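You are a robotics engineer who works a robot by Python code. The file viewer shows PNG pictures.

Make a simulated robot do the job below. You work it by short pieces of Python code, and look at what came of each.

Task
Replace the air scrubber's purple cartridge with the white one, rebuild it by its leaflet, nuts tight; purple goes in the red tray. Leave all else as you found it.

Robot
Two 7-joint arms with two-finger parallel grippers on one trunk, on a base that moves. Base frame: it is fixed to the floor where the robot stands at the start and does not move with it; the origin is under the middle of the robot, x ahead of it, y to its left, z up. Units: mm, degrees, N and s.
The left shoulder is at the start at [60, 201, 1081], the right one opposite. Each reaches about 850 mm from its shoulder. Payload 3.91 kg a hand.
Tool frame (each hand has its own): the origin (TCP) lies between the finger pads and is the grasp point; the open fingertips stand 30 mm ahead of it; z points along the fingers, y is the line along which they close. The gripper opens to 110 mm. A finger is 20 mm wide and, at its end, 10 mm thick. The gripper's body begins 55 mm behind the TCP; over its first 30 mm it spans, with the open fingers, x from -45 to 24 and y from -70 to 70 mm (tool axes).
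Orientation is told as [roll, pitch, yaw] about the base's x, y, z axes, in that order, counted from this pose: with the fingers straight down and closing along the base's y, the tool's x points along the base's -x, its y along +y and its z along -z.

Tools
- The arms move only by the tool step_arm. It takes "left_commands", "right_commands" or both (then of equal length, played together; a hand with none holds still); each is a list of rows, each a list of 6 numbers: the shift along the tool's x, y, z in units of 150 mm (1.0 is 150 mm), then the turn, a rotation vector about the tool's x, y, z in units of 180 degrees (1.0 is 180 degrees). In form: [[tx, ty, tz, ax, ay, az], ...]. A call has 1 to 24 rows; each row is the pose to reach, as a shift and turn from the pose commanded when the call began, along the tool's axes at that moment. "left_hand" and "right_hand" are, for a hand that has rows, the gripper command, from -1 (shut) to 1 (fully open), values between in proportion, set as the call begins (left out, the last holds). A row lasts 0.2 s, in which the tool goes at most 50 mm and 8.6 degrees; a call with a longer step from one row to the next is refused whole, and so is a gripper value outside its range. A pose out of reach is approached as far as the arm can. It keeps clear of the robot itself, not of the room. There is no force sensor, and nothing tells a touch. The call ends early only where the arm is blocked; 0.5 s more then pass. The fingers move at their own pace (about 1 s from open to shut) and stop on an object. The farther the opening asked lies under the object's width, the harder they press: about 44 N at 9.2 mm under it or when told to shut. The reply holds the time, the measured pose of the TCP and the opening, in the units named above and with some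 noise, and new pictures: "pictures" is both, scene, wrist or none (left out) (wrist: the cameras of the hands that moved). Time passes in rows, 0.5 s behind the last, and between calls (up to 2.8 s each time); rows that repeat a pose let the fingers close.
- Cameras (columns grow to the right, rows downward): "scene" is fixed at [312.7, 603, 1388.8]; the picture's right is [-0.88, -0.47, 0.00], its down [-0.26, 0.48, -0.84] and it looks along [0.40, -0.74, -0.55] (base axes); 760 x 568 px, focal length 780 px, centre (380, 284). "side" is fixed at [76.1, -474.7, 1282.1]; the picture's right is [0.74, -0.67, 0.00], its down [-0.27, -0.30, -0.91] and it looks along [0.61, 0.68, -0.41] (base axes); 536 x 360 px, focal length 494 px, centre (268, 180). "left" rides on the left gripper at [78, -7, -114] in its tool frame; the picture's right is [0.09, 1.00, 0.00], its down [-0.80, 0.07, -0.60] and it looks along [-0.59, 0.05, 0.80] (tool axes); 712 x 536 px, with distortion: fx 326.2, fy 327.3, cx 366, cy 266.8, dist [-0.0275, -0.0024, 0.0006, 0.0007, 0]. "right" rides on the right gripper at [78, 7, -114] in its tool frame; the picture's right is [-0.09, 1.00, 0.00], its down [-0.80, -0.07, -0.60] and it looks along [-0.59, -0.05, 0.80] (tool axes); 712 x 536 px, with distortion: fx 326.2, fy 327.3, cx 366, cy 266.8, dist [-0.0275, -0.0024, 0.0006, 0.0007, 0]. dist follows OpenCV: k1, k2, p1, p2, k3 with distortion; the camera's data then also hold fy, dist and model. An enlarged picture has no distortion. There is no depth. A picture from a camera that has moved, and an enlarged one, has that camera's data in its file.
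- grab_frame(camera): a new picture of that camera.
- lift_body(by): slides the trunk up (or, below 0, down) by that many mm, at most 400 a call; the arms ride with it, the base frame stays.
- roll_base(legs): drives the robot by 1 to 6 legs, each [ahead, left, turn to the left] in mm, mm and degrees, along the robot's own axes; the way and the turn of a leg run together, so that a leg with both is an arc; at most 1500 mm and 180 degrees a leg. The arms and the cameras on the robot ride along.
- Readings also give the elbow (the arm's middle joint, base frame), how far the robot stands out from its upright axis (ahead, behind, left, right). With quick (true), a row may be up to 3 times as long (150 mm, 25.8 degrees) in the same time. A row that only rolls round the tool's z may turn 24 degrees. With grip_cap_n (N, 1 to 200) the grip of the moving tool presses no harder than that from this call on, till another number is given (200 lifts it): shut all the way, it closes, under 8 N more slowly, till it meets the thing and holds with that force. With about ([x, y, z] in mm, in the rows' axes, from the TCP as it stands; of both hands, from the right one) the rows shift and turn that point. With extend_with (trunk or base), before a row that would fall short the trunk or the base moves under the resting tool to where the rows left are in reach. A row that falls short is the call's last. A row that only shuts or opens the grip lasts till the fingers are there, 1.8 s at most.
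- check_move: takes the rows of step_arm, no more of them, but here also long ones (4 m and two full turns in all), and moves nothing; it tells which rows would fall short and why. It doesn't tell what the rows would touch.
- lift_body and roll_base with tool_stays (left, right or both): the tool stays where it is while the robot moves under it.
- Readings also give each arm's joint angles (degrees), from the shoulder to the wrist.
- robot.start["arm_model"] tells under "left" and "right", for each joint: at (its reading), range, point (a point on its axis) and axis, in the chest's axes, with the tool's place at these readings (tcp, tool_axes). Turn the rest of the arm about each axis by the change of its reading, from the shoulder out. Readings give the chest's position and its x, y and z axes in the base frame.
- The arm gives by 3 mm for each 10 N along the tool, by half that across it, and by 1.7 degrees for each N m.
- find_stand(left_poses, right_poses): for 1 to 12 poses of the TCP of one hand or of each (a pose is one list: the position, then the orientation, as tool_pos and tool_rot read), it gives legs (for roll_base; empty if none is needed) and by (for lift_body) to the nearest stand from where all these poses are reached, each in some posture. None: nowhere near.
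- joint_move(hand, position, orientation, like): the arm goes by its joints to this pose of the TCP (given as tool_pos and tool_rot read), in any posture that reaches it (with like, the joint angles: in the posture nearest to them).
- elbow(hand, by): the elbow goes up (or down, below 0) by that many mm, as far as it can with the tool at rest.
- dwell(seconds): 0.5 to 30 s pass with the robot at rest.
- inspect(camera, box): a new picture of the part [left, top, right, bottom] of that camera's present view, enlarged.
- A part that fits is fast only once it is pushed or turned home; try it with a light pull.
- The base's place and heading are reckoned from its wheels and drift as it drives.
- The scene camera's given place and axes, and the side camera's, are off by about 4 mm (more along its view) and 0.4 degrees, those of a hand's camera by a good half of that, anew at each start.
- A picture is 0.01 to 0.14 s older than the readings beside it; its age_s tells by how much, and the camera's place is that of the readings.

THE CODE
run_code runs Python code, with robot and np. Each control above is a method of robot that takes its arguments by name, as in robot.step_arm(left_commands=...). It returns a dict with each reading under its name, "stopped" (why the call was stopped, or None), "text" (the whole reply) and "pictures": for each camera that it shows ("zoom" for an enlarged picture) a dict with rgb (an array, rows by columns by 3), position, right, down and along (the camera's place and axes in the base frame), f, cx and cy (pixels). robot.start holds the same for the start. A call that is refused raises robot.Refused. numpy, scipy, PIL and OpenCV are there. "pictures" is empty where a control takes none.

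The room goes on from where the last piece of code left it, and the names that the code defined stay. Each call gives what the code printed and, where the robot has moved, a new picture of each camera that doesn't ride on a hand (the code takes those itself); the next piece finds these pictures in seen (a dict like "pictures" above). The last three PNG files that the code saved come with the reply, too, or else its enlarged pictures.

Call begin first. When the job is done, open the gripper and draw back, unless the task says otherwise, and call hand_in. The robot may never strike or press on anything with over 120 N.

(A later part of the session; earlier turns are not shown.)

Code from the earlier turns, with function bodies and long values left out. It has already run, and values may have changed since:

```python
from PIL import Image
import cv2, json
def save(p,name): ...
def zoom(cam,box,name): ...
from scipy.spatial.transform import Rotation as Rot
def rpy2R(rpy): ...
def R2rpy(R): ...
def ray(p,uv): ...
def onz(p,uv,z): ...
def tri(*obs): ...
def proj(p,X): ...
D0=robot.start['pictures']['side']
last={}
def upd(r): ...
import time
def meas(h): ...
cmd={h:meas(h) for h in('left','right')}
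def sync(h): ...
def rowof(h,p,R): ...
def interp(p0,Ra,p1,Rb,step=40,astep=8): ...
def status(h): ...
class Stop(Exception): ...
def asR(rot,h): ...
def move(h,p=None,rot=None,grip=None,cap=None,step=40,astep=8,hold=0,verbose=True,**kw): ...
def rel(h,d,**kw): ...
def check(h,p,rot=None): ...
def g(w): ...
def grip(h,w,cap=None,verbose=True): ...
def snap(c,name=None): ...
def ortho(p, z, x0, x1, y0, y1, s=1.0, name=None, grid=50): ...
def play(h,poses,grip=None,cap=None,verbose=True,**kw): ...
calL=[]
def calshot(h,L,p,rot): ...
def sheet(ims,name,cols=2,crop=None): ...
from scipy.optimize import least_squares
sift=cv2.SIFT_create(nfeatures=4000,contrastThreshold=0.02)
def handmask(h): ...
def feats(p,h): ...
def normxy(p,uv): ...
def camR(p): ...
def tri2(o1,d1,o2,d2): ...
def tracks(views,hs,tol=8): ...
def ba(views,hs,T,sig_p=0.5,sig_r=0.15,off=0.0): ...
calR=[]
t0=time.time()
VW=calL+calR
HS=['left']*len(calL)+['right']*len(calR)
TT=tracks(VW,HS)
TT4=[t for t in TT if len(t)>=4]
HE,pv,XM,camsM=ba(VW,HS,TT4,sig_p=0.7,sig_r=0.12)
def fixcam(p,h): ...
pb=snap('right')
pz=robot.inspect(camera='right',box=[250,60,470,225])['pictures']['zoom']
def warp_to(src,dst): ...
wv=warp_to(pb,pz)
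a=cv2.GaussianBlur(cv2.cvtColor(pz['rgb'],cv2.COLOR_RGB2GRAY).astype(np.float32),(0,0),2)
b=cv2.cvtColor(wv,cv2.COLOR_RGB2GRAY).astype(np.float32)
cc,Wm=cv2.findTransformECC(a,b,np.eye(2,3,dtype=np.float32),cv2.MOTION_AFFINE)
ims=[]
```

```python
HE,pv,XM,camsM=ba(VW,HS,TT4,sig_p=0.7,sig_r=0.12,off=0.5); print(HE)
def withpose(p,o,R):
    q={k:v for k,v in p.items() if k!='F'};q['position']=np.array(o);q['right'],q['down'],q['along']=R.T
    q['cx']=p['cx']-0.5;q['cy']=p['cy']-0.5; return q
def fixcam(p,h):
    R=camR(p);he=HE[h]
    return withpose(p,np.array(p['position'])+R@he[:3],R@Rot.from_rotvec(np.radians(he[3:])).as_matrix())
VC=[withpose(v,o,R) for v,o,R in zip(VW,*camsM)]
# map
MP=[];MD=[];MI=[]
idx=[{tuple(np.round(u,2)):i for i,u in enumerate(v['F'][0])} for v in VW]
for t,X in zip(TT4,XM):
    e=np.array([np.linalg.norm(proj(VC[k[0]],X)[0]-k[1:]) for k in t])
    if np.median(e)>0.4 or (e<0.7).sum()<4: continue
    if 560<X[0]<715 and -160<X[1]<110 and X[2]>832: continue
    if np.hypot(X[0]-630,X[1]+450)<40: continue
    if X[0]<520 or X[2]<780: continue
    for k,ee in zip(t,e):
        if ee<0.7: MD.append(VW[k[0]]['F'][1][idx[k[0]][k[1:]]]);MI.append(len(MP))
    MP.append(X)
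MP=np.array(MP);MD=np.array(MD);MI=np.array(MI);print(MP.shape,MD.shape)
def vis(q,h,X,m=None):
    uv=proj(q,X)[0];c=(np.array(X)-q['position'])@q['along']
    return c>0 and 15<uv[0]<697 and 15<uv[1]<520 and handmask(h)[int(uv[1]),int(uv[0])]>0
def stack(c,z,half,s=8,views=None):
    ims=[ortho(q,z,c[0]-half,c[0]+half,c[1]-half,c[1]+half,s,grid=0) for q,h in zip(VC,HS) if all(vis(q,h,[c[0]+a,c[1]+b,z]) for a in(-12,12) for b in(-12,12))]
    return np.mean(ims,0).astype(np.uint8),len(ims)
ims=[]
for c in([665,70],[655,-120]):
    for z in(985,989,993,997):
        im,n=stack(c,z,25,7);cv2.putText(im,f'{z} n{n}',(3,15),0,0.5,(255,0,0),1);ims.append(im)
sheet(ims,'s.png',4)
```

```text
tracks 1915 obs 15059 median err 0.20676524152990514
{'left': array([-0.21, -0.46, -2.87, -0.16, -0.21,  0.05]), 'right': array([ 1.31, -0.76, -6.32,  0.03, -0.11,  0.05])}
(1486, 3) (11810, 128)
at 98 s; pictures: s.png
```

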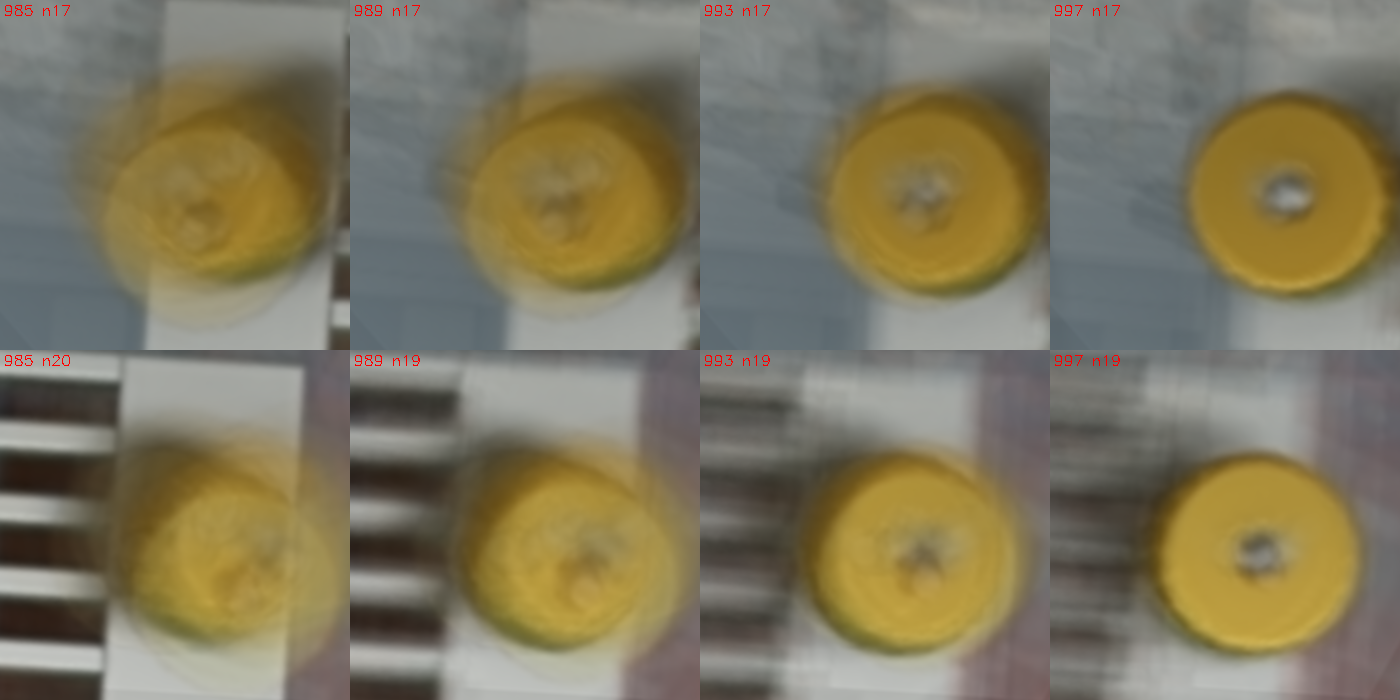

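```python
from scipy.spatial import cKDTree
def pnp(q,uv,d,rad=6,prior=(1.5,0.3),pivot=None,verbose=True):
    # q: approx camera (array-index coords); returns refined camera
    P=proj(q,MP);c=(MP-q['position'])@q['along']
    H,W=q['rgb'].shape[:2]
    ok=(c>50)&(P[:,0]>0)&(P[:,0]<W)&(P[:,1]>0)&(P[:,1]<H)
    tr=cKDTree(uv);A=[];B=[]
    for i in np.where(ok)[0]:
        nb=tr.query_ball_point(P[i],rad)
        if not nb: continue
        s=(d[nb]@MDs[i].T).max(1);j=int(s.argmax())
        if s[j]>0.93: A.append(i);B.append(nb[j])
    if len(A)<8:
        if verbose: print('locate: too few',len(A))
        return q,np.zeros(6),len(A)
    X=MP[A];U=uv[B];o0=np.array(q['position']);Rq=camR(q);pv_=o0 if pivot is None else pivot
    def mk(x):
        Q=Rot.from_rotvec(np.radians(x[3:])).as_matrix();r=dict(q)
        r['position']=pv_+Q@(o0-pv_)+x[:3];r['right'],r['down'],r['along']=(Q@Rq).T;return r
    x=np.zeros(6);w=np.ones(len(X));sc=q['f']/326
    for cc in(3,1.5,0.7,0.4,0.4):
        x=least_squares(lambda x:np.r_[((proj(mk(x),X)-U)*w[:,None]).ravel()/(0.35*sc),x/np.array([prior[0]]*3+[prior[1]]*3)],x).x
        e=np.linalg.norm(proj(mk(x),X)-U,axis=1)/sc;w=1/(1+(e/cc)**2)
    n=int((e<0.7).sum())
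    if verbose: print('locate n',n,'/',len(e),'med',round(float(np.median(e)),2),'corr',x)
    return mk(x),x,n
MDs=[MD[MI==i] for i in range(len(MP))]
true={}
def locate(h,name=None,verbose=True):
    p=snap(h,name);uv,d=feats(p,h);tp,tR=meas(h)
    q,x,n=pnp(fixcam(p,h),uv,d,pivot=tp,verbose=verbose)
    true[h]=(tp+x[:3],Rot.from_rotvec(np.radians(x[3:])).as_matrix()@tR);q['tcp']=true[h];q['n']=n
    if verbose: print(' true',h,true[h][0],R2rpy(true[h][1]))
    return q
def zoomq(cam,q,box,name=None):
    z=robot.inspect(camera=cam,box=[int(b) for b in box])['pictures']['zoom']
    if name: save(z,name)
    return withpose(z,q['position'],camR(q))
def zoomat(cam,q,X,k=6,name=None):
    H,W=q['rgb'].shape[:2];u,v=proj(q,X)[0];w=W/k/2;hh=H/k/2
    u=np.clip(u,w,W-w);v=np.clip(v,hh,H-hh)
    return zoomq(cam,q,[round(u-w),round(v-hh),round(u+w),round(v+hh)],name)
def feats0(p):
    gr=cv2.cvtColor(p['rgb'],cv2.COLOR_RGB2GRAY);g2=cv2.resize(gr,None,fx=2,fy=2,interpolation=cv2.INTER_CUBIC)
    k,d=sift.detectAndCompute(g2,None)
    return (np.array([q.pt for q in k])+0.25)/2-0.5,np.sqrt(d/d.sum(1,keepdims=True)).astype(np.float32)
qr=locate('right');qr=locate('right')
move('left',[540,430,1300],[0,0,0])
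ps=snap('scene');SC=withpose(ps,ps['position'],camR(ps));uv,d=feats0(ps)
SC,x,n=pnp(SC,uv,d,rad=14,prior=(8,0.6));SC,x,n=pnp(SC,uv,d,rad=4,prior=(8,0.6))
ps=snap('side');SD=withpose(ps,ps['position'],camR(ps));uv,d=feats0(D0)
SD,x,n=pnp(SD,uv,d,rad=10,prior=(8,0.6));SD,x,n=pnp(SD,uv,d,rad=3,prior=(8,0.6))
NL=np.array([662.3,61.0,997]);NR=np.array([651,-124.4,997])
def circ(c,r,n=48): 
    a=np.linspace(0,2*np.pi,n);return np.array(c)+r*np.c_[np.cos(a),np.sin(a),0*a]
def draw(q,curves,col=(0,255,0),im=None):
    im=q['rgb'].copy() if im is None else im
    for P in curves: cv2.polylines(im,[(proj(q,P)*8).round().astype(np.int32)],False,col,1,cv2.LINE_AA,3)
    return im
ims=[draw(z,[circ(N,14)]) for N in(NL,NR) for z in [zoomat('scene',SC,N-[0,0,5],9)]]
z=zoomat('right',qr,NR,6);ims.append(draw(z,[circ(NR,14)]))
z=zoomat('side',SD,NR,8);ims.append(draw(z,[circ(NR,14)]))
sheet(ims,'s.png')
```

```text
locate n 261 / 287 med 0.17 corr [ 0.57  0.07  0.93  0.03  0.02 -0.05]
 true right [ 639.37  -99.43 1081.93] [ 0.23 -0.3  40.15]
locate n 263 / 286 med 0.17 corr [ 0.55  0.05  0.95  0.03  0.01 -0.04]
 true right [ 639.35  -99.45 1081.95] [ 0.23 -0.31 40.16]
left pos [ 538.6  431.  1299.8] rot [-0.3, 0.1, 0.0] w 110.2 err [-1.4  1.  -0.2] rerr [-0.3  0.1  0. ] q [0.2, -2.0, -13.6, 65.9, -21.0, 109.7, -22.3]
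locate n 121 / 123 med 0.12 corr [ 1.15 -0.07  2.56 -0.59  0.03 -0.05]
locate n 121 / 121 med 0.12 corr [ 0.07  0.02  0.   -0.    0.   -0.  ]
locate n 86 / 96 med 0.21 corr [-1.8  -0.12  0.78 -0.05  0.23 -0.03]
locate n 87 / 89 med 0.18 corr [-0.09  0.37  0.42 -0.01  0.02 -0.02]
at 99 s; pictures: scene, side, s.png
```

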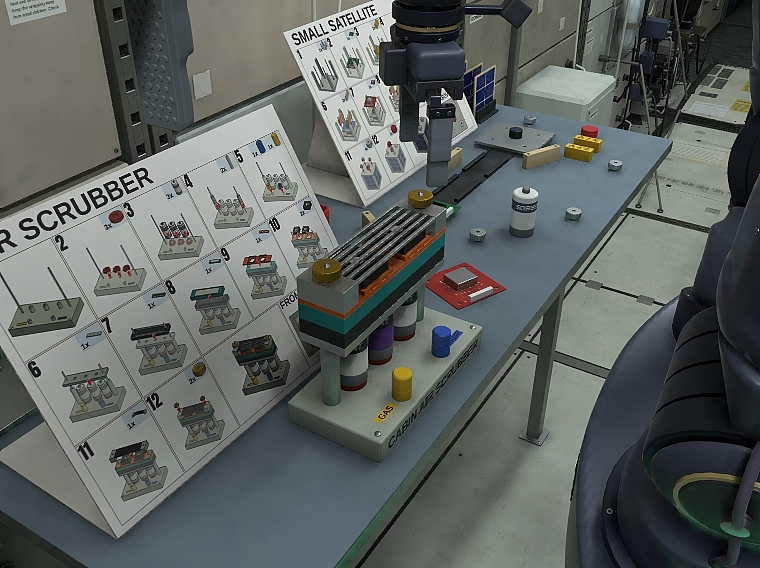

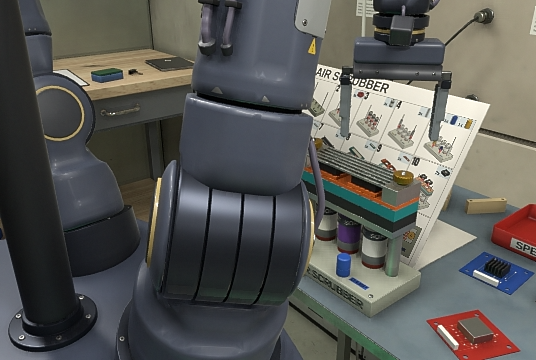

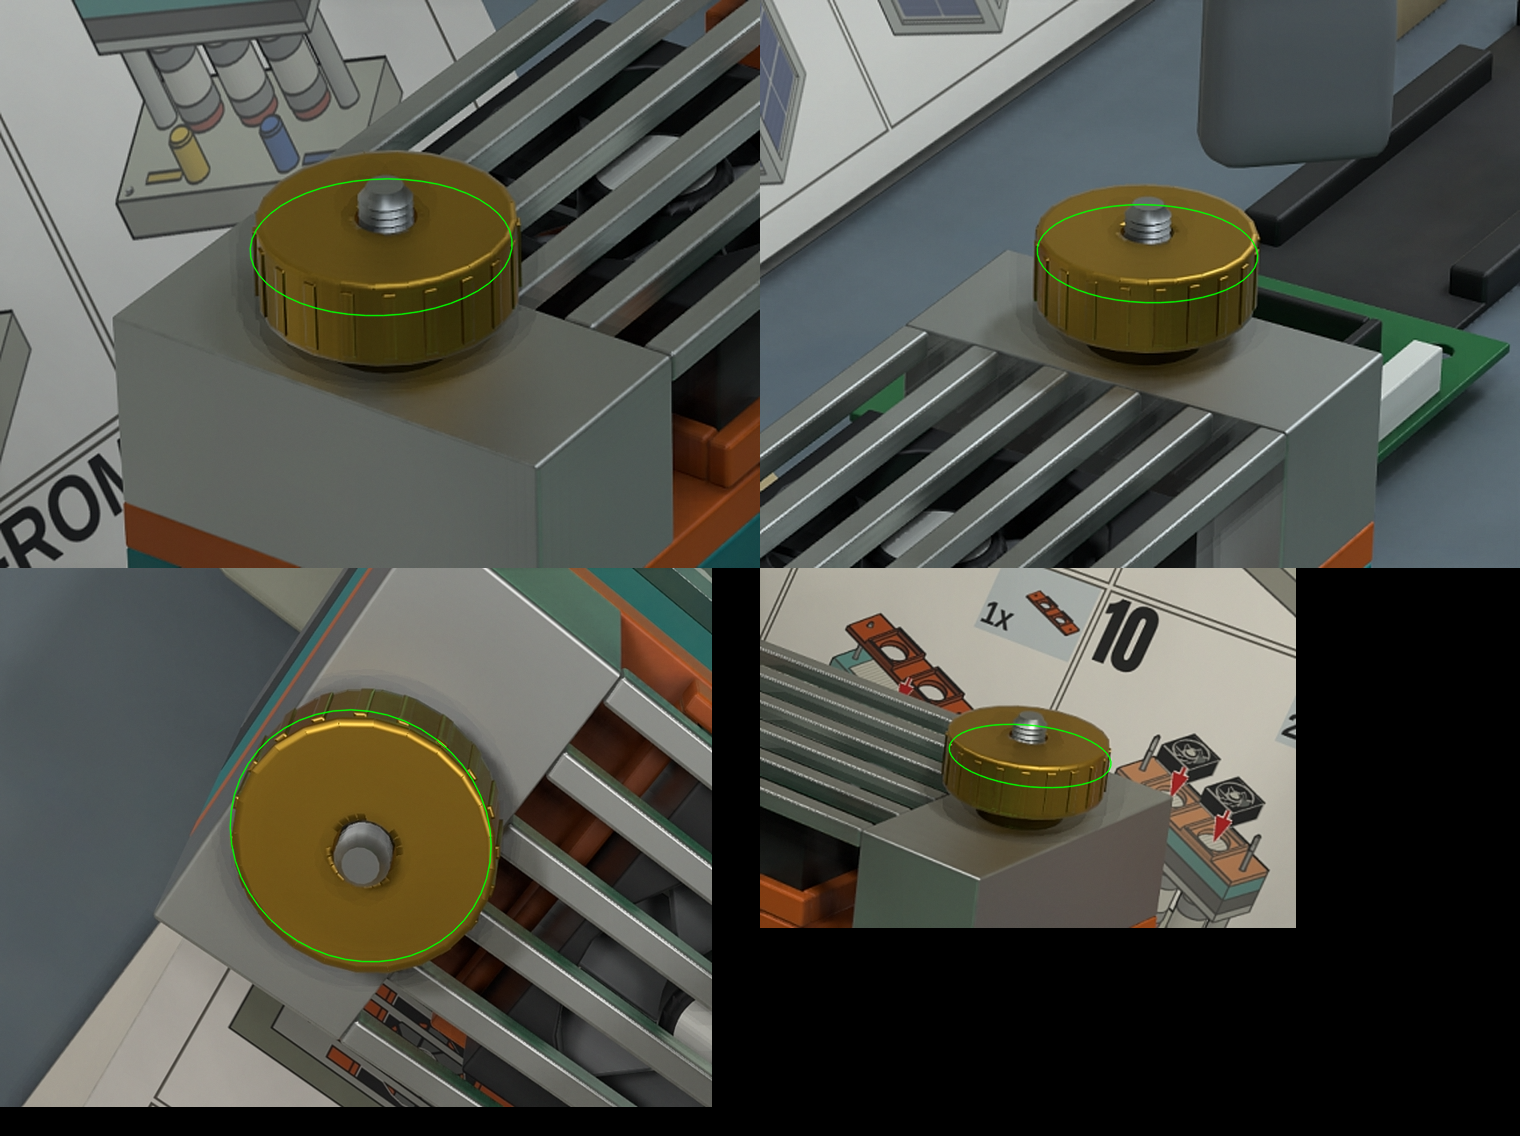

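```python
zL=zoomat('scene',SC,NL-[0,0,5],9);zR=zoomat('scene',SC,NR-[0,0,5],9);zr=zoomat('right',qr,NR,6);zd=zoomat('side',SD,NR,8)
print('rodR',tri((zR,(388,203)),(zr,(361,297)),(zd,(270,149))))
print('nutR top',tri((zR,(387,232)),(zr,(363,280)),(zd,(269,170))))
print('grille front right corner',tri((zR,(622,355)),(zd,(220,311))))
print('grille back right corner',tri((zR,(248,250)),(zr,(156,346))))
print('grille front inner corner',tri((zR,(524,431)),(zr,(619,110)),(zd,(101,264))))
for z in(985,986,987): print(z,'L corners',onz(zL,(536,466),z),onz(zL,(113,317),z),onz(zL,(671,355),z))
for z in(999,1000,1001): print(z,'nutL',onz(zL,(386,218),z))
z1=zoomat('scene',SC,[640,65,920],4.5,'z1.png');z2=zoomat('side',SD,[640,-110,915],3.5,'z2.png')
```

```text
rodR (array([ 650.64, -123.79, 1004.24]), [0.2, 0.2, 0.1])
nutR top (array([ 650.67, -124.04, 1000.13]), [0.2, 0.3, 0.2])
grille front right corner (array([ 622.47, -134.87,  985.11]), [0.3, 0.3])
grille back right corner (array([ 677.24, -138.19,  985.05]), [0.2, 0.2])
grille front inner corner (array([ 624.01, -109.17,  985.15]), [0.2, 0.1, 0.2])
985 L corners [635.38  74.4  985.  ] [690.59  71.13 985.  ] [633.71  48.65 985.  ]
986 L corners [634.59  75.7  986.  ] [689.66  72.43 986.  ] [632.93  50.02 986.  ]
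987 L corners [633.8  77.  987. ] [688.74  73.74 987.  ] [632.14  51.38 987.  ]
999 nutL [663.03  58.64 999.  ]
1000 nutL [ 662.14   60.03 1000.  ]
1001 nutL [ 661.25   61.42 1001.  ]
at 99 s; pictures: z1.png, z2.png
```

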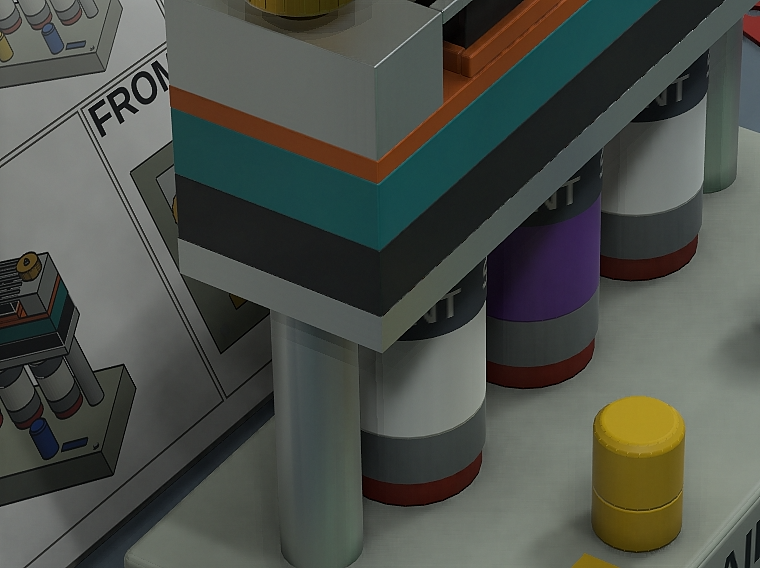

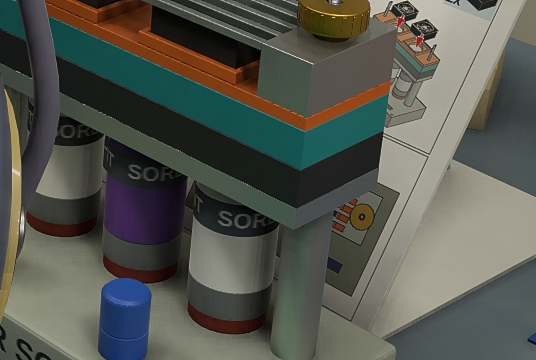

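```python
def onvert(q,uv,xy):
    o,d=ray(q,uv);t=((np.array(xy[:2])-o[:2])@d[:2])/(d[:2]@d[:2]);P=o+t*d
    return round(P[2],2),round(float(np.linalg.norm(P[:2]-xy[:2])),2)
for v in[(378,66),(380,161),(380,184),(381,250),(382,317),(383,352)]: print(onvert(z1,v,np.array([635.3,74.4])))
for v in[(310,66),(305,119),(304,131),(301,170),(298,208),(296,229)]: print(onvert(z2,v,np.array([622.5,-134.9])))
RL=np.array([662.0,59.9,1004.2]);RR=np.array([650.7,-123.9,1004.2])
CEN=(RL+RR)/2;UY=(RL-RR)/np.linalg.norm(RL-RR);UX=np.array([UY[1],-UY[0],0]);YAW=np.degrees(np.arctan2(UX[1],UX[0]));print(CEN,UX,UY,YAW,np.linalg.norm(RL-RR))
def S(a,b,z): return np.array([CEN[0],CEN[1],0])+a*UX+b*UY+[0,0,z]
def Sinv(P): return np.array([(P-CEN)@UX,(P-CEN)@UY,P[2]])
m=(XM[:,2]<835)&(XM[:,2]>780)&(XM[:,0]>540)&(XM[:,0]<715)
print(np.histogram(XM[m,2],bins=np.arange(790,836,2)))
m=(XM[:,2]<832)&(XM[:,2]>820)&(XM[:,0]>580)&(XM[:,0]<640)&(abs(XM[:,1]+30)<125);print(np.median(XM[m,2]))
z1=zoomat('scene',SC,[600,80,812],5,'z1.png');z2=zoomat('scene',SC,[630,-450,835],8,'z2.png')
```

```text
(np.float64(985.13), 0.71)
(np.float64(960.76), 0.67)
(np.float64(954.73), 0.56)
(np.float64(937.14), 0.44)
(np.float64(918.82), 0.32)
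(np.float64(909.05), 0.36)
(np.float64(984.23), 1.05)
(np.float64(960.62), 0.61)
(np.float64(955.18), 0.46)
(np.float64(937.31), 0.14)
(np.float64(919.53), 0.71)
(np.float64(909.53), 0.89)
[ 656.35  -32.   1004.2 ] [ 1.   -0.06  0.  ] [0.06 1.   0.  ] -3.5181089492430986 184.1470336443137
(array([ 0,  0,  0,  0,  0,  7, 28,  6,  1,  5,  4,  4,  7,  1,  0,  1,  0,
        1,  3,  7, 50,  4]), array([790, 792, 794, 796, 798, 800, 802, 804, 806, 808, 810, 812, 814,
       816, 818, 820, 822, 824, 826, 828, 830, 832, 834]))
830.7661661484387
at 99 s; pictures: z1.png, z2.png
```

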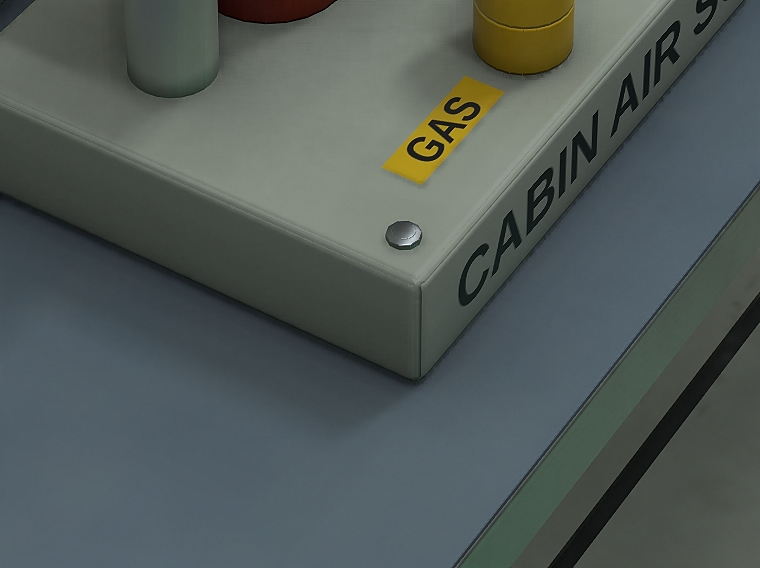

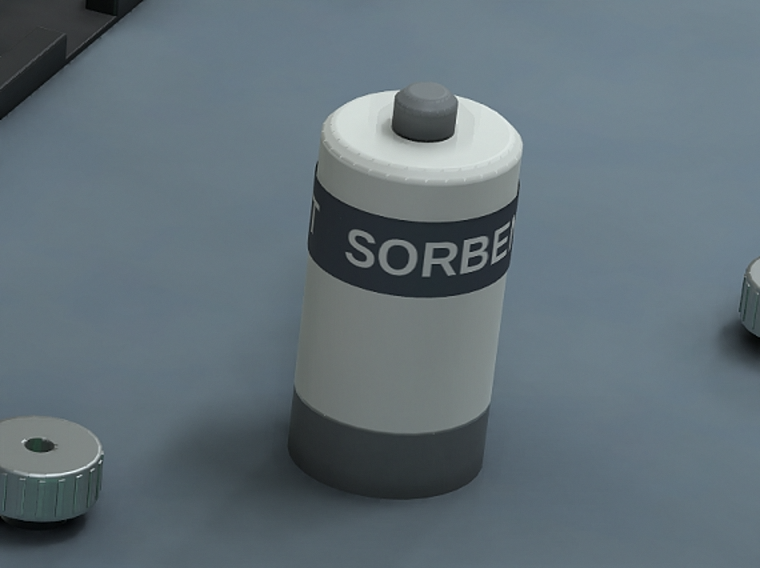

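```python
ZT=801.0
NL=np.array([662.0,59.9,1000.1]);NR=np.array([650.7,-123.9,1000.1])
move('right',[600,-400,1150],[0,0,0])
refL=zoomat('scene',SC,NL-[0,0,3],12);refR=zoomat('scene',SC,NR-[0,0,3],12);refS=snap('scene')
def settle(t=0.6): upd(robot.dwell(seconds=t))
def servo(h,p,rot,n=3,tol=0.35,rtol=0.15,verbose=True):
    # correct the commanded pose so that the true pose (by sight) is p,rot
    R=asR(rot,h);p=np.array(p,float)
    for i in range(n+1):
        settle();q=locate(h,verbose=False);tp,tR=true[h]
        e=p-tp;er=Rot.from_matrix(R@tR.T).as_rotvec()
        if verbose: print(' servo n',q['n'],'e',e,'er',np.degrees(er))
        if i==n or (np.abs(e).max()<tol and np.degrees(np.abs(er).max())<rtol): break
        assert np.linalg.norm(e)<8
        move(h,cmd[h][0]+e,Rot.from_rotvec(er).as_matrix()@cmd[h][1],verbose=False)
    return q
move('left',[640,150,1150],[0,0,-45],grip=g(50))
move('left',[NL[0],NL[1],1060],[0,0,-93.5])
q=servo('left',[NL[0],NL[1],1060],[0,0,-93.5])
z=zoomat('left',q,NL,4);Image.fromarray(draw(z,[circ(NL,14),circ(RL,2)])).save('z1.png')
print(last['text'])
```

```text
right pos [ 599.8 -400.8 1149.6] rot [0.2, 0.0, 0.0] w 109.8 err [-0.2 -0.8 -0.4] rerr [ 0.2 -0.   0. ] q [-37.4, 7.0, -60.3, 88.9, -12.3, 80.1, -20.8]
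left pos [ 637.2  150.  1151.1] rot [0.0, -0.1, -45.2] w 49.6 err [-2.8  0.   1.1] rerr [-0.07 -0.07 -0.2 ] q [-17.4, 15.0, 5.3, 91.5, -20.0, 82.0, -18.4]
left pos [ 660.9   58.9 1061.2] rot [0.1, -0.2, -93.5] w 49.6 err [-1.1 -1.   1.2] rerr [-0.21 -0.09  0.  ] q [-17.3, 30.5, 13.6, 93.3, -26.0, 69.3, -52.0]
 servo n 208 e [ 0.46  0.48 -1.77] er [ 0.33  0.13 -0.19]
 servo n 196 e [-0.58 -0.58 -0.84] er [-0.07 -0.2   0.23]
 servo n 203 e [ 2.03 -1.19  2.  ] er [-0.43  0.21 -0.17]
 servo n 208 e [-1.15  1.22  0.13] er [-0.07 -0.32  0.23]
clock: 109.0
left_tool_pos: [663.2, 58.3, 1059.4]
left_tool_rot: [-0.3, -0.1, -93.8]
left_width: 49.6
left_joint angles: [-17.3, 31.0, 13.7, 92.7, -25.9, 69.8, -52.4]
left_elbow: [440.7, 252.2, 1371.7]
right_tool_pos: [600.0, -400.8, 1149.6]
right_tool_rot: [0.3, 0.0, 0.0]
right_width: 109.8
right_joint angles: [-37.6, 6.8, -60.2, 89.0, -12.4, 80.2, -20.6]
right_elbow: [309.0, -294.6, 1401.9]
left joints allow a turn about the tool's z of: [140.0, -290.0]
trunk travel left (down, up): [-524.0, 66.0]
robot x, y, heading: [214.8, -4.8, 0.4]
stands out: [504.0, 287.0, 325.0, 470.0]
chest position: [219.2, -0.5, 1083.8]
chest axes: [[1.0, 0.002, -0.002], [-0.002, 1.0, -0.0013], [0.002, 0.0013, 1.0]]
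at 110 s; pictures: scene, side, z1.png
```

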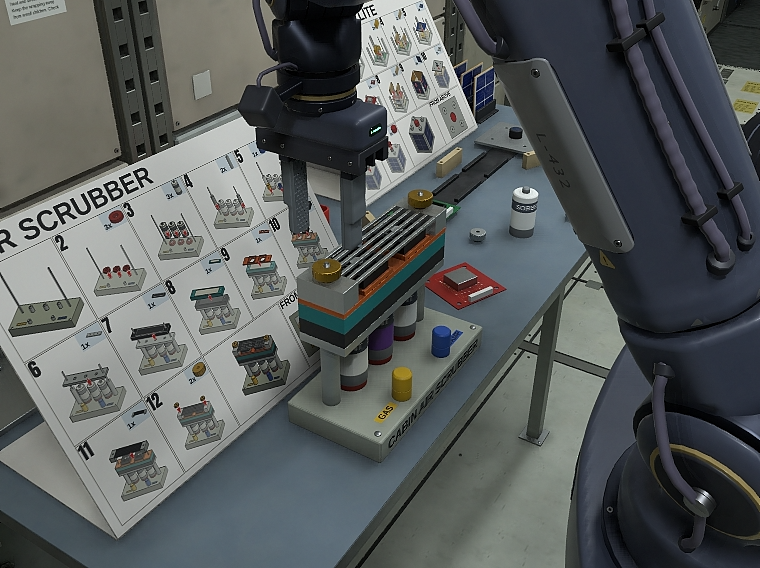

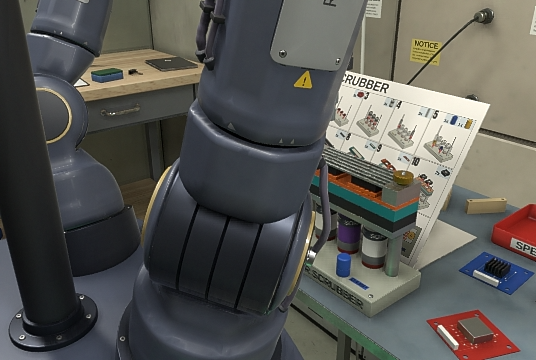

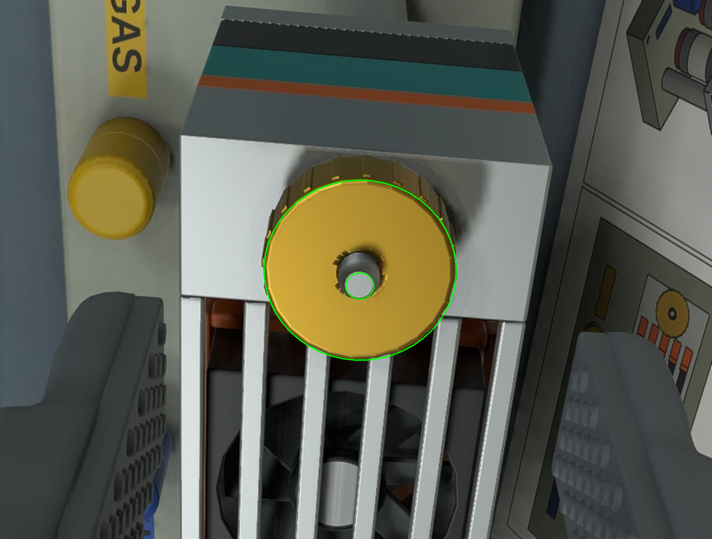

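```python
def rep(h,tag=''):
    q=locate(h,verbose=False);tp,tR=true[h];pm,Rm=meas(h)
    print(tag,'cmd',cmd[h][0],'true-cmd',tp-cmd[h][0],np.degrees(Rot.from_matrix(tR@cmd[h][1].T).as_rotvec()),'true-meas',tp-pm,last[h+'_joint angles'],last['chest position'])
    return q
h='left'
for i in range(3): play(h,[cmd[h]],verbose=False);rep(h,'null')
settle(3);rep(h,'dwell')
for i in range(6): rel(h,[-0.5,0,0],verbose=False);rep(h,'x-')
for i in range(6): rel(h,[0,0.5,0],verbose=False);rep(h,'y+')
for i in range(6): rel(h,[0,0,-1],verbose=False);rep(h,'z-')
```

```text
null cmd [ 663.91   58.62 1059.39] true-cmd [-0.7   0.15  0.51] [ 0.25  0.21 -0.1 ] true-meas [0.02 0.17 0.6 ] [-17.3, 31.0, 13.7, 92.7, -26.0, 69.8, -52.3] [219.2, -0.5, 1083.8]
null cmd [ 663.91   58.62 1059.39] true-cmd [-0.77  0.1   0.47] [ 0.24  0.18 -0.11] true-meas [-0.06  0.22  0.56] [-17.3, 31.0, 13.7, 92.7, -26.0, 69.8, -52.3] [219.2, -0.5, 1083.8]
null cmd [ 663.91   58.62 1059.39] true-cmd [-0.72  0.02  0.49] [ 0.25  0.19 -0.09] true-meas [-0.01  0.14  0.58] [-17.3, 31.0, 13.7, 92.7, -26.0, 69.8, -52.3] [219.2, -0.5, 1083.8]
dwell cmd [ 663.91   58.62 1059.39] true-cmd [-0.68  0.04  0.48] [ 0.25  0.2  -0.1 ] true-meas [0.03 0.16 0.57] [-17.3, 31.0, 13.7, 92.7, -26.0, 69.8, -52.3] [219.2, -0.5, 1083.8]
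x- cmd [ 663.41   58.62 1059.39] true-cmd [-0.21  0.06  0.5 ] [ 0.25  0.2  -0.1 ] true-meas [0.01 0.17 0.59] [-17.3, 31.0, 13.7, 92.7, -26.0, 69.8, -52.3] [219.2, -0.5, 1083.8]
x- cmd [ 662.91   58.62 1059.39] true-cmd [-0.09  0.76  1.07] [ 0.27  0.18 -0.22] true-meas [0.63 0.88 0.65] [-17.3, 30.9, 13.7, 92.9, -26.0, 69.7, -52.3] [219.2, -0.5, 1083.8]
x- cmd [ 662.41   58.62 1059.39] true-cmd [-0.05  1.33 -0.96] [ 0.27  0.18 -0.12] true-meas [ 0.67  1.94 -0.38] [-17.4, 30.9, 13.7, 92.9, -25.9, 69.8, -52.1] [219.2, -0.5, 1083.8]
x- cmd [ 661.91   58.62 1059.39] true-cmd [-0.83  0.67  0.45] [ 0.29  0.07 -0.15] true-meas [-0.32  1.18  0.04] [-17.4, 30.9, 13.7, 93.1, -25.9, 69.7, -52.1] [219.2, -0.5, 1083.8]
x- cmd [ 661.41   58.62 1059.39] true-cmd [ 0.56 -0.49  1.29] [ 0.21  0.16 -0.21] true-meas [ 0.37 -0.07 -0.22] [-17.4, 30.8, 13.7, 93.0, -25.9, 69.7, -52.2] [219.2, -0.5, 1083.8]
x- cmd [ 660.91   58.62 1059.39] true-cmd [ 0.9  -0.19  1.22] [ 0.25  0.24 -0.16] true-meas [1.22 0.43 0.21] [-17.4, 30.6, 13.7, 93.2, -25.9, 69.7, -52.1] [219.2, -0.5, 1083.8]
y+ cmd [ 660.91   59.12 1059.39] true-cmd [ 0.67 -0.51  2.18] [ 0.25  0.24 -0.15] true-meas [0.88 0.2  1.27] [-17.3, 30.6, 13.7, 93.2, -25.9, 69.7, -52.2] [219.2, -0.5, 1083.8]
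y+ cmd [ 660.91   59.62 1059.39] true-cmd [ 0.04 -0.03  1.72] [ 0.26  0.14 -0.07] true-meas [ 0.85 -0.01  0.71] [-17.3, 30.6, 13.7, 93.2, -25.9, 69.7, -52.2] [219.2, -0.5, 1083.8]
y+ cmd [ 660.91   60.12 1059.39] true-cmd [ 0.23 -0.93  1.54] [ 0.22  0.19 -0.08] true-meas [ 0.95 -0.92  0.03] [-17.3, 30.6, 13.7, 93.2, -25.9, 69.8, -52.3] [219.2, -0.5, 1083.8]
y+ cmd [ 660.91   60.62 1059.39] true-cmd [ 0.33 -2.04  1.62] [ 0.16  0.15 -0.1 ] true-meas [ 1.04 -0.43  0.41] [-17.3, 30.5, 13.7, 93.2, -25.9, 69.8, -52.3] [219.2, -0.5, 1083.8]
y+ cmd [ 660.91   61.12 1059.39] true-cmd [-0.33  0.41  1.49] [ 0.24  0.24 -0.12] true-meas [-0.02  0.02  0.08] [-17.2, 30.5, 13.7, 93.2, -25.9, 69.8, -52.5] [219.2, -0.5, 1083.8]
y+ cmd [ 660.91   61.62 1059.39] true-cmd [-0.43  0.82  1.61] [ 0.26  0.23 -0.1 ] true-meas [0.39 0.43 0.6 ] [-17.1, 30.4, 13.7, 93.4, -25.9, 69.7, -52.5] [219.2, -0.5, 1083.8]
z- cmd [ 660.91   61.62 1058.39] true-cmd [ 1.51 -1.35 -0.31] [ 0.14  0.04 -0.1 ] true-meas [ 0.22 -0.34 -0.32] [-17.1, 30.6, 13.6, 93.4, -26.0, 69.5, -52.5] [219.2, -0.5, 1083.8]
z- cmd [ 660.91   61.62 1057.39] true-cmd [-0.67 -0.14 -0.46] [ 0.1   0.1  -0.21] true-meas [-0.56  0.57 -0.07] [-17.1, 30.6, 13.6, 93.6, -26.0, 69.3, -52.4] [219.2, -0.5, 1083.8]
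z- cmd [ 660.91   61.62 1056.39] true-cmd [0.11 0.16 2.09] [ 0.13  0.26 -0.15] true-meas [ 1.13 -0.52  1.08] [-17.0, 30.5, 13.6, 93.8, -26.0, 69.2, -52.4] [219.2, -0.5, 1083.8]
z- cmd [ 660.91   61.62 1055.39] true-cmd [ 0.6  -0.83  1.21] [ 0.14  0.13 -0.12] true-meas [ 0.52 -0.82 -0.1 ] [-17.0, 30.7, 13.6, 93.8, -26.1, 69.0, -52.3] [219.2, -0.5, 1083.8]
z- cmd [ 660.91   61.62 1054.39] true-cmd [-0.03  1.44 -0.93] [ 0.28  0.29 -0.22] true-meas [ 1.38  0.86 -1.74] [-16.9, 30.6, 13.5, 94.0, -26.1, 68.8, -52.3] [219.2, -0.5, 1083.8]
z- cmd [ 660.91   61.62 1053.39] true-cmd [-0.22 -0.66  0.8 ] [ 0.15  0.25 -0.21] true-meas [ 0.69 -0.15  0.49] [-16.9, 30.8, 13.5, 94.0, -26.2, 68.6, -52.3] [219.2, -0.5, 1083.8]
at 122 s; pictures: scene, side
```

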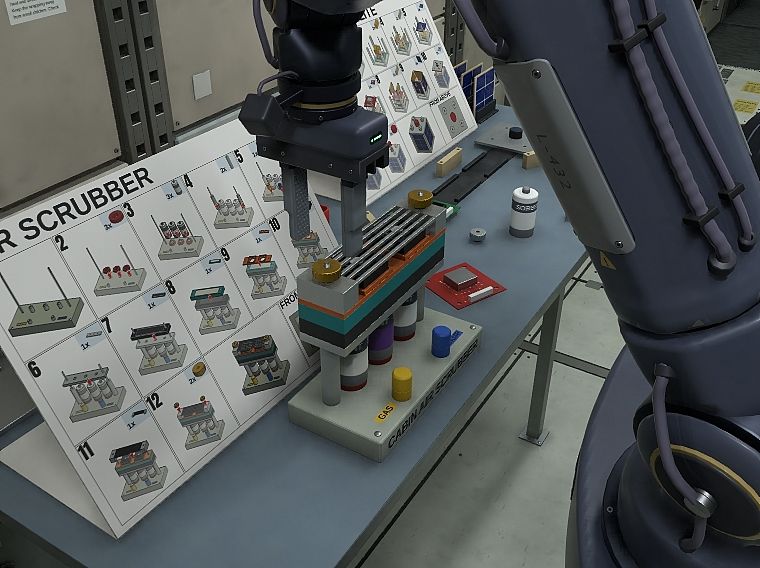

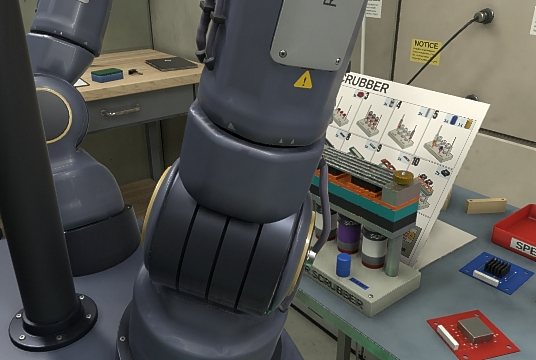

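```python
def offs(h):
    q=locate(h,verbose=False);tp,tR=true[h]
    return np.r_[tp-cmd[h][0],np.degrees(Rot.from_matrix(tR@cmd[h][1].T).as_rotvec())],q
def recal(h,n=8,amp=1.5):
    p0,Rc=cmd[h];E=[]
    for i in range(n):
        a=2*np.pi*i/n*3
        move(h,p0+amp*np.array([np.cos(a),np.sin(a),(-1)**i*0.7]),Rc,verbose=False,hold=1);e,q=offs(h)
        if q['n']>25: E.append(e)
    E=np.array(E);m=E.mean(0);print('recal',h,len(E),'mean',m,'sd',E.std(0))
    cmd[h]=(cmd[h][0]+m[:3],Rot.from_rotvec(np.radians(m[3:])).as_matrix()@cmd[h][1])
    move(h,p0,Rc,verbose=False);return q
def yawof(h): return R2rpy(cmd[h][1])[2]
def spin(h,ang,dz=0,astep=8,xy=None,**kw):
    p0,Rc=cmd[h];n=int(np.ceil(abs(ang)/astep));p1=p0+[0,0,dz]
    if xy is not None: p1[:2]=xy[:2]
    return play(h,[(p0+(p1-p0)*k/n,Rot.from_euler('z',ang*k/n,degrees=True).as_matrix()@Rc) for k in range(1,n+1)],**kw)
move('left',[NL[0],NL[1],1045],[0,0,-93.5]);recal('left')
move('left',[NL[0],NL[1],1018.5],[0,0,-93.5],step=10,hold=1);rep('left')
ims=[zoomat('scene',SC,NL,7)]
grip('left',0,cap=200);settle();rep('left');ims.append(zoomat('scene',SC,NL,7))
spin('left',45,0.2,astep=5);rep('left');ims.append(zoomat('scene',SC,NL,7))
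spin('left',45,0.2,astep=5);rep('left');ims.append(zoomat('scene',SC,NL,7))
sheet(ims,'s.png')
```

```text
left pos [ 661.3   59.9 1046.3] rot [0.2, 0.1, -93.2] w 49.6 err [-0.7  0.   1.3] rerr [ 0.09 -0.21  0.3 ] q [-17.1, 31.5, 13.1, 94.8, -26.9, 67.1, -51.2]
recal left 8 mean [-0.48  0.46  0.66  0.11 -0.22  0.34] sd [0.73 0.93 1.04 0.04 0.05 0.03]
left pos [ 660.8   60.6 1018.3] rot [-0.1, 0.0, -93.8] w 49.6 err [-1.2  0.7 -0.2] rerr [ 0.01  0.1  -0.3 ] q [-16.3, 33.7, 12.4, 96.9, -28.0, 62.8, -50.9]
 cmd [ 662.    59.9 1018.5] true-cmd [-0.57  0.32  0.05] [-0.02 -0.01 -0.3 ] true-meas [ 0.63 -0.38  0.25] [-16.3, 33.7, 12.4, 96.9, -28.0, 62.8, -50.9] [219.2, -0.5, 1083.8]
left pos [ 660.9   60.9 1017.9] rot [-0.1, 0.0, -93.8] w 25.6 err [-1.1  1.  -0.6] rerr [ 0.01  0.1  -0.3 ] q [-16.3, 33.7, 12.4, 96.9, -27.9, 62.9, -51.0]
 cmd [ 662.    59.9 1018.5] true-cmd [-1.81  0.71  0.21] [ 0.08  0.09 -0.35] true-meas [-0.71 -0.29  0.81] [-16.3, 33.7, 12.4, 96.9, -27.9, 62.9, -50.9] [219.3, -0.2, 1083.8]
left pos [ 660.7   60.9 1018. ] rot [-0.3, 0.0, -49.0] w 25.6 err [-1.3  1.  -0.7] rerr [-0.2   0.23 -0.5 ] q [-23.2, 33.1, 2.9, 96.9, -22.5, 60.9, -10.5]
 cmd [ 662.    59.9 1018.7] true-cmd [-1.44  0.66 -0.62] [-0.09  0.19 -1.07] true-meas [-0.14 -0.34  0.08] [-23.2, 33.1, 2.9, 96.9, -22.5, 60.9, -10.5] [219.1, -0.4, 1083.8]
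left pos [ 660.5   60.7 1018.1] rot [-0.1, -0.1, -3.8] w 25.6 err [-1.5  0.8 -0.8] rerr [-0.11 -0.09 -0.3 ] q [-30.5, 33.2, -7.1, 97.1, -16.8, 59.3, 30.2]
 cmd [ 662.    59.9 1018.9] true-cmd [-0.8   0.42 -1.96] [-0.12 -0.01 -0.45] true-meas [ 0.7  -0.38 -1.16] [-30.5, 33.2, -7.1, 97.1, -16.8, 59.3, 30.2] [219.0, -0.4, 1083.8]
at 135 s; pictures: scene, side, s.png
```

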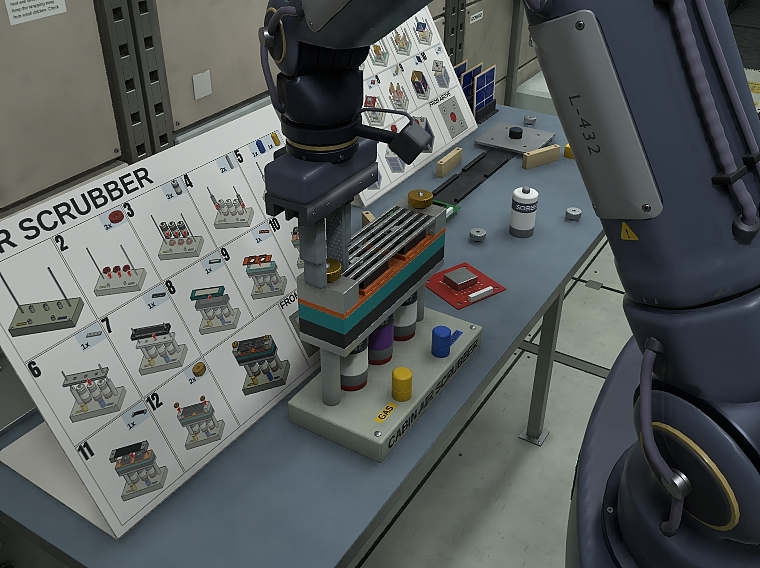

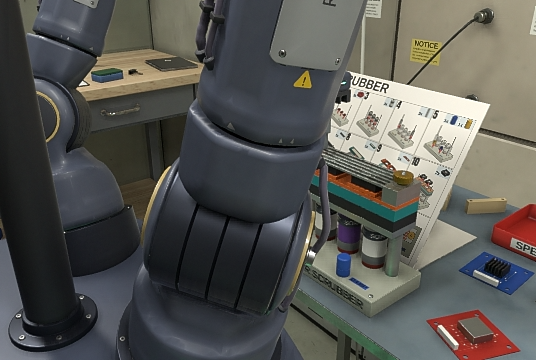

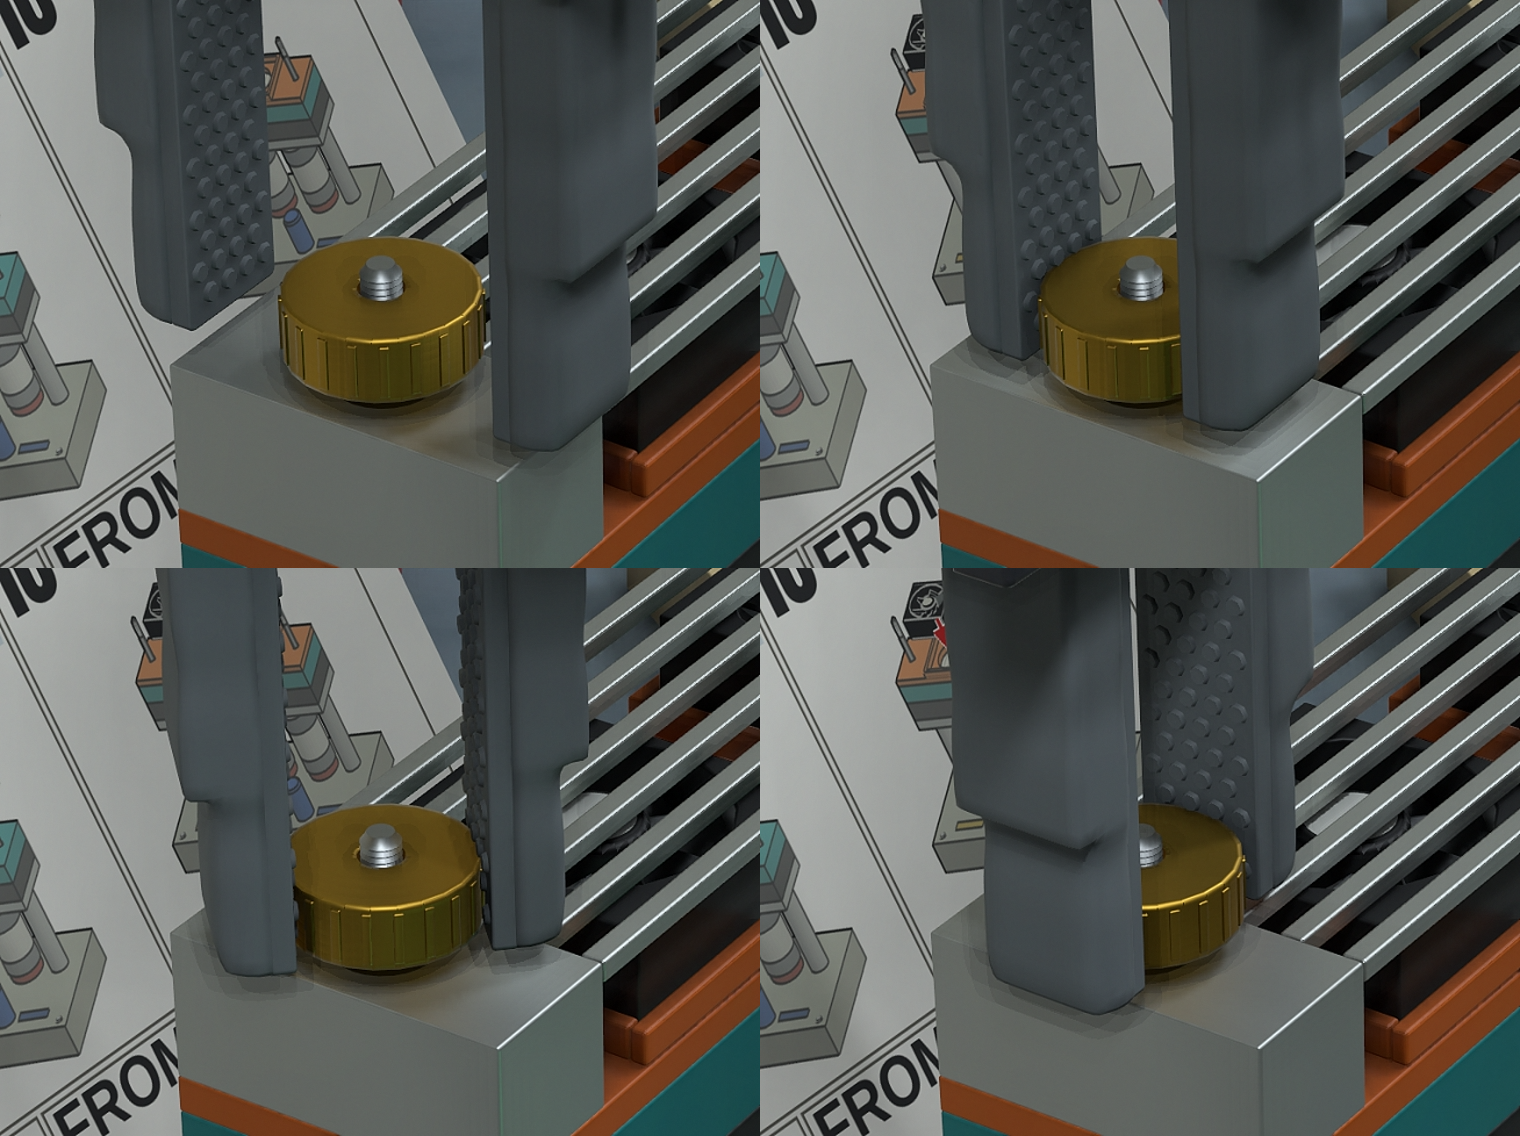

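```python
def gold(im):
    hsv=cv2.cvtColor(cv2.GaussianBlur(im,(0,0),1),cv2.COLOR_RGB2HSV).astype(int)
    return (hsv[...,0]>14)&(hsv[...,0]<30)&(hsv[...,1]>140)&(hsv[...,2]>45)
def nutz(N,z=None,guess=None):
    # height of the nut's top from its far rim in the scene picture
    z=zoomat('scene',SC,N-[0,0,3-(0 if guess is None else guess-N[2])],9) if z is None else z
    m=gold(z['rgb']);n,lab,st,_=cv2.connectedComponentsWithStats(m.astype(np.uint8));m=lab==1+st[1:,4].argmax()
    d=N-SC['position'];d[2]=0;d/=np.linalg.norm(d);out=[]
    for a in np.radians([-20,-10,0,10,20]):
        e=Rot.from_euler('z',a).apply(d);P=N+13.6*e;u=int(round(proj(z,P)[0,0]))
        r=np.where(m[:,u])[0]
        if len(r): out.append(onvert(z,(u,r[0]-0.5),P)[0])
    return np.array(out),z
print('ref',nutz(NL,refL)[0],nutz(NR,refR)[0])
spin('left',135,0.4);rep('left')
zz,z=nutz(NL);print(zz);ims=[z]
grip('left',44);zz,z=nutz(NL);print(zz);ims.append(z)
spin('left',-360,0,astep=22);print(yawof('left'))
grip('left',0);spin('left',360,1.0);rep('left')
zz,z=nutz(NL);print(zz);ims.append(z)
grip('left',44);zz,z=nutz(NL);print(zz);ims.append(z)
sheet(ims,'s.png')
```

```text
ref [1000.06  999.98 1000.04 1000.07 1000.05] [ 999.98 1000.04 1000.07 1000.09 1000.09]
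left pos [ 660.9   60.5 1018.5] rot [0.0, -0.2, 131.4] w 25.6 err [-1.1  0.6 -0.8] rerr [ 0.15  0.13 -0.1 ] q [-53.1, 39.2, -39.5, 96.8, 5.5, 58.1, 147.1]
 cmd [ 662.    59.9 1019.3] true-cmd [-0.74  0.25 -0.64] [ 0.17  0.08 -1.04] true-meas [ 0.36 -0.35  0.16] [-53.1, 39.2, -39.5, 96.8, 5.5, 58.1, 147.1] [219.0, -0.6, 1083.8]
[1000.57 1000.55 1000.52 1000.61 1000.56]
left pos [ 662.3   59.2 1020.5] rot [0.1, -0.2, 131.3] w 43.8 err [ 0.3 -0.7  1.2] rerr [ 0.08  0.21 -0.2 ] q [-53.1, 39.1, -39.5, 96.5, 5.5, 58.4, 147.0]
[1000.57 1000.55 1000.52 1000.61 1000.56]
left pos [ 660.7   59.5 1020.7] rot [0.2, 0.0, 131.2] w 43.8 err [-1.3 -0.4  1.4] rerr [-0.13  0.15 -0.3 ] q [4.9, 40.5, 43.9, 96.6, -45.7, 72.8, -172.5]
131.5
left pos [ 661.6   58.4 1019.1] rot [0.3, 0.0, 131.2] w 25.8 err [-0.4 -1.5 -0.2] rerr [-0.2   0.23 -0.3 ] q [4.9, 40.6, 43.8, 96.4, -45.6, 72.7, -172.7]
left pos [ 662.4   60.6 1020.8] rot [0.1, 0.3, 131.3] w 25.8 err [0.4 0.7 0.5] rerr [-0.29 -0.12 -0.2 ] q [-49.5, 37.1, -33.9, 96.7, 1.2, 58.1, 150.6]
 cmd [ 662.    59.9 1020.3] true-cmd [ 0.78  1.27 -0.  ] [-0.25 -0.12 -0.67] true-meas [ 0.38  0.57 -0.5 ] [-49.5, 37.1, -33.9, 96.7, 1.2, 58.1, 150.6] [219.2, -0.7, 1083.1]
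[1001.45 1001.57 1001.54 1001.63 1001.57]
left pos [ 660.8   59.6 1019.9] rot [0.2, 0.3, 131.4] w 44.0 err [-1.2 -0.3 -0.4] rerr [-0.36 -0.05 -0.1 ] q [-49.4, 37.1, -33.9, 96.9, 1.3, 58.0, 150.6]
[1001.58 1001.57 1001.54 1001.63 1001.57]
at 155 s; pictures: scene, side, s.png
```

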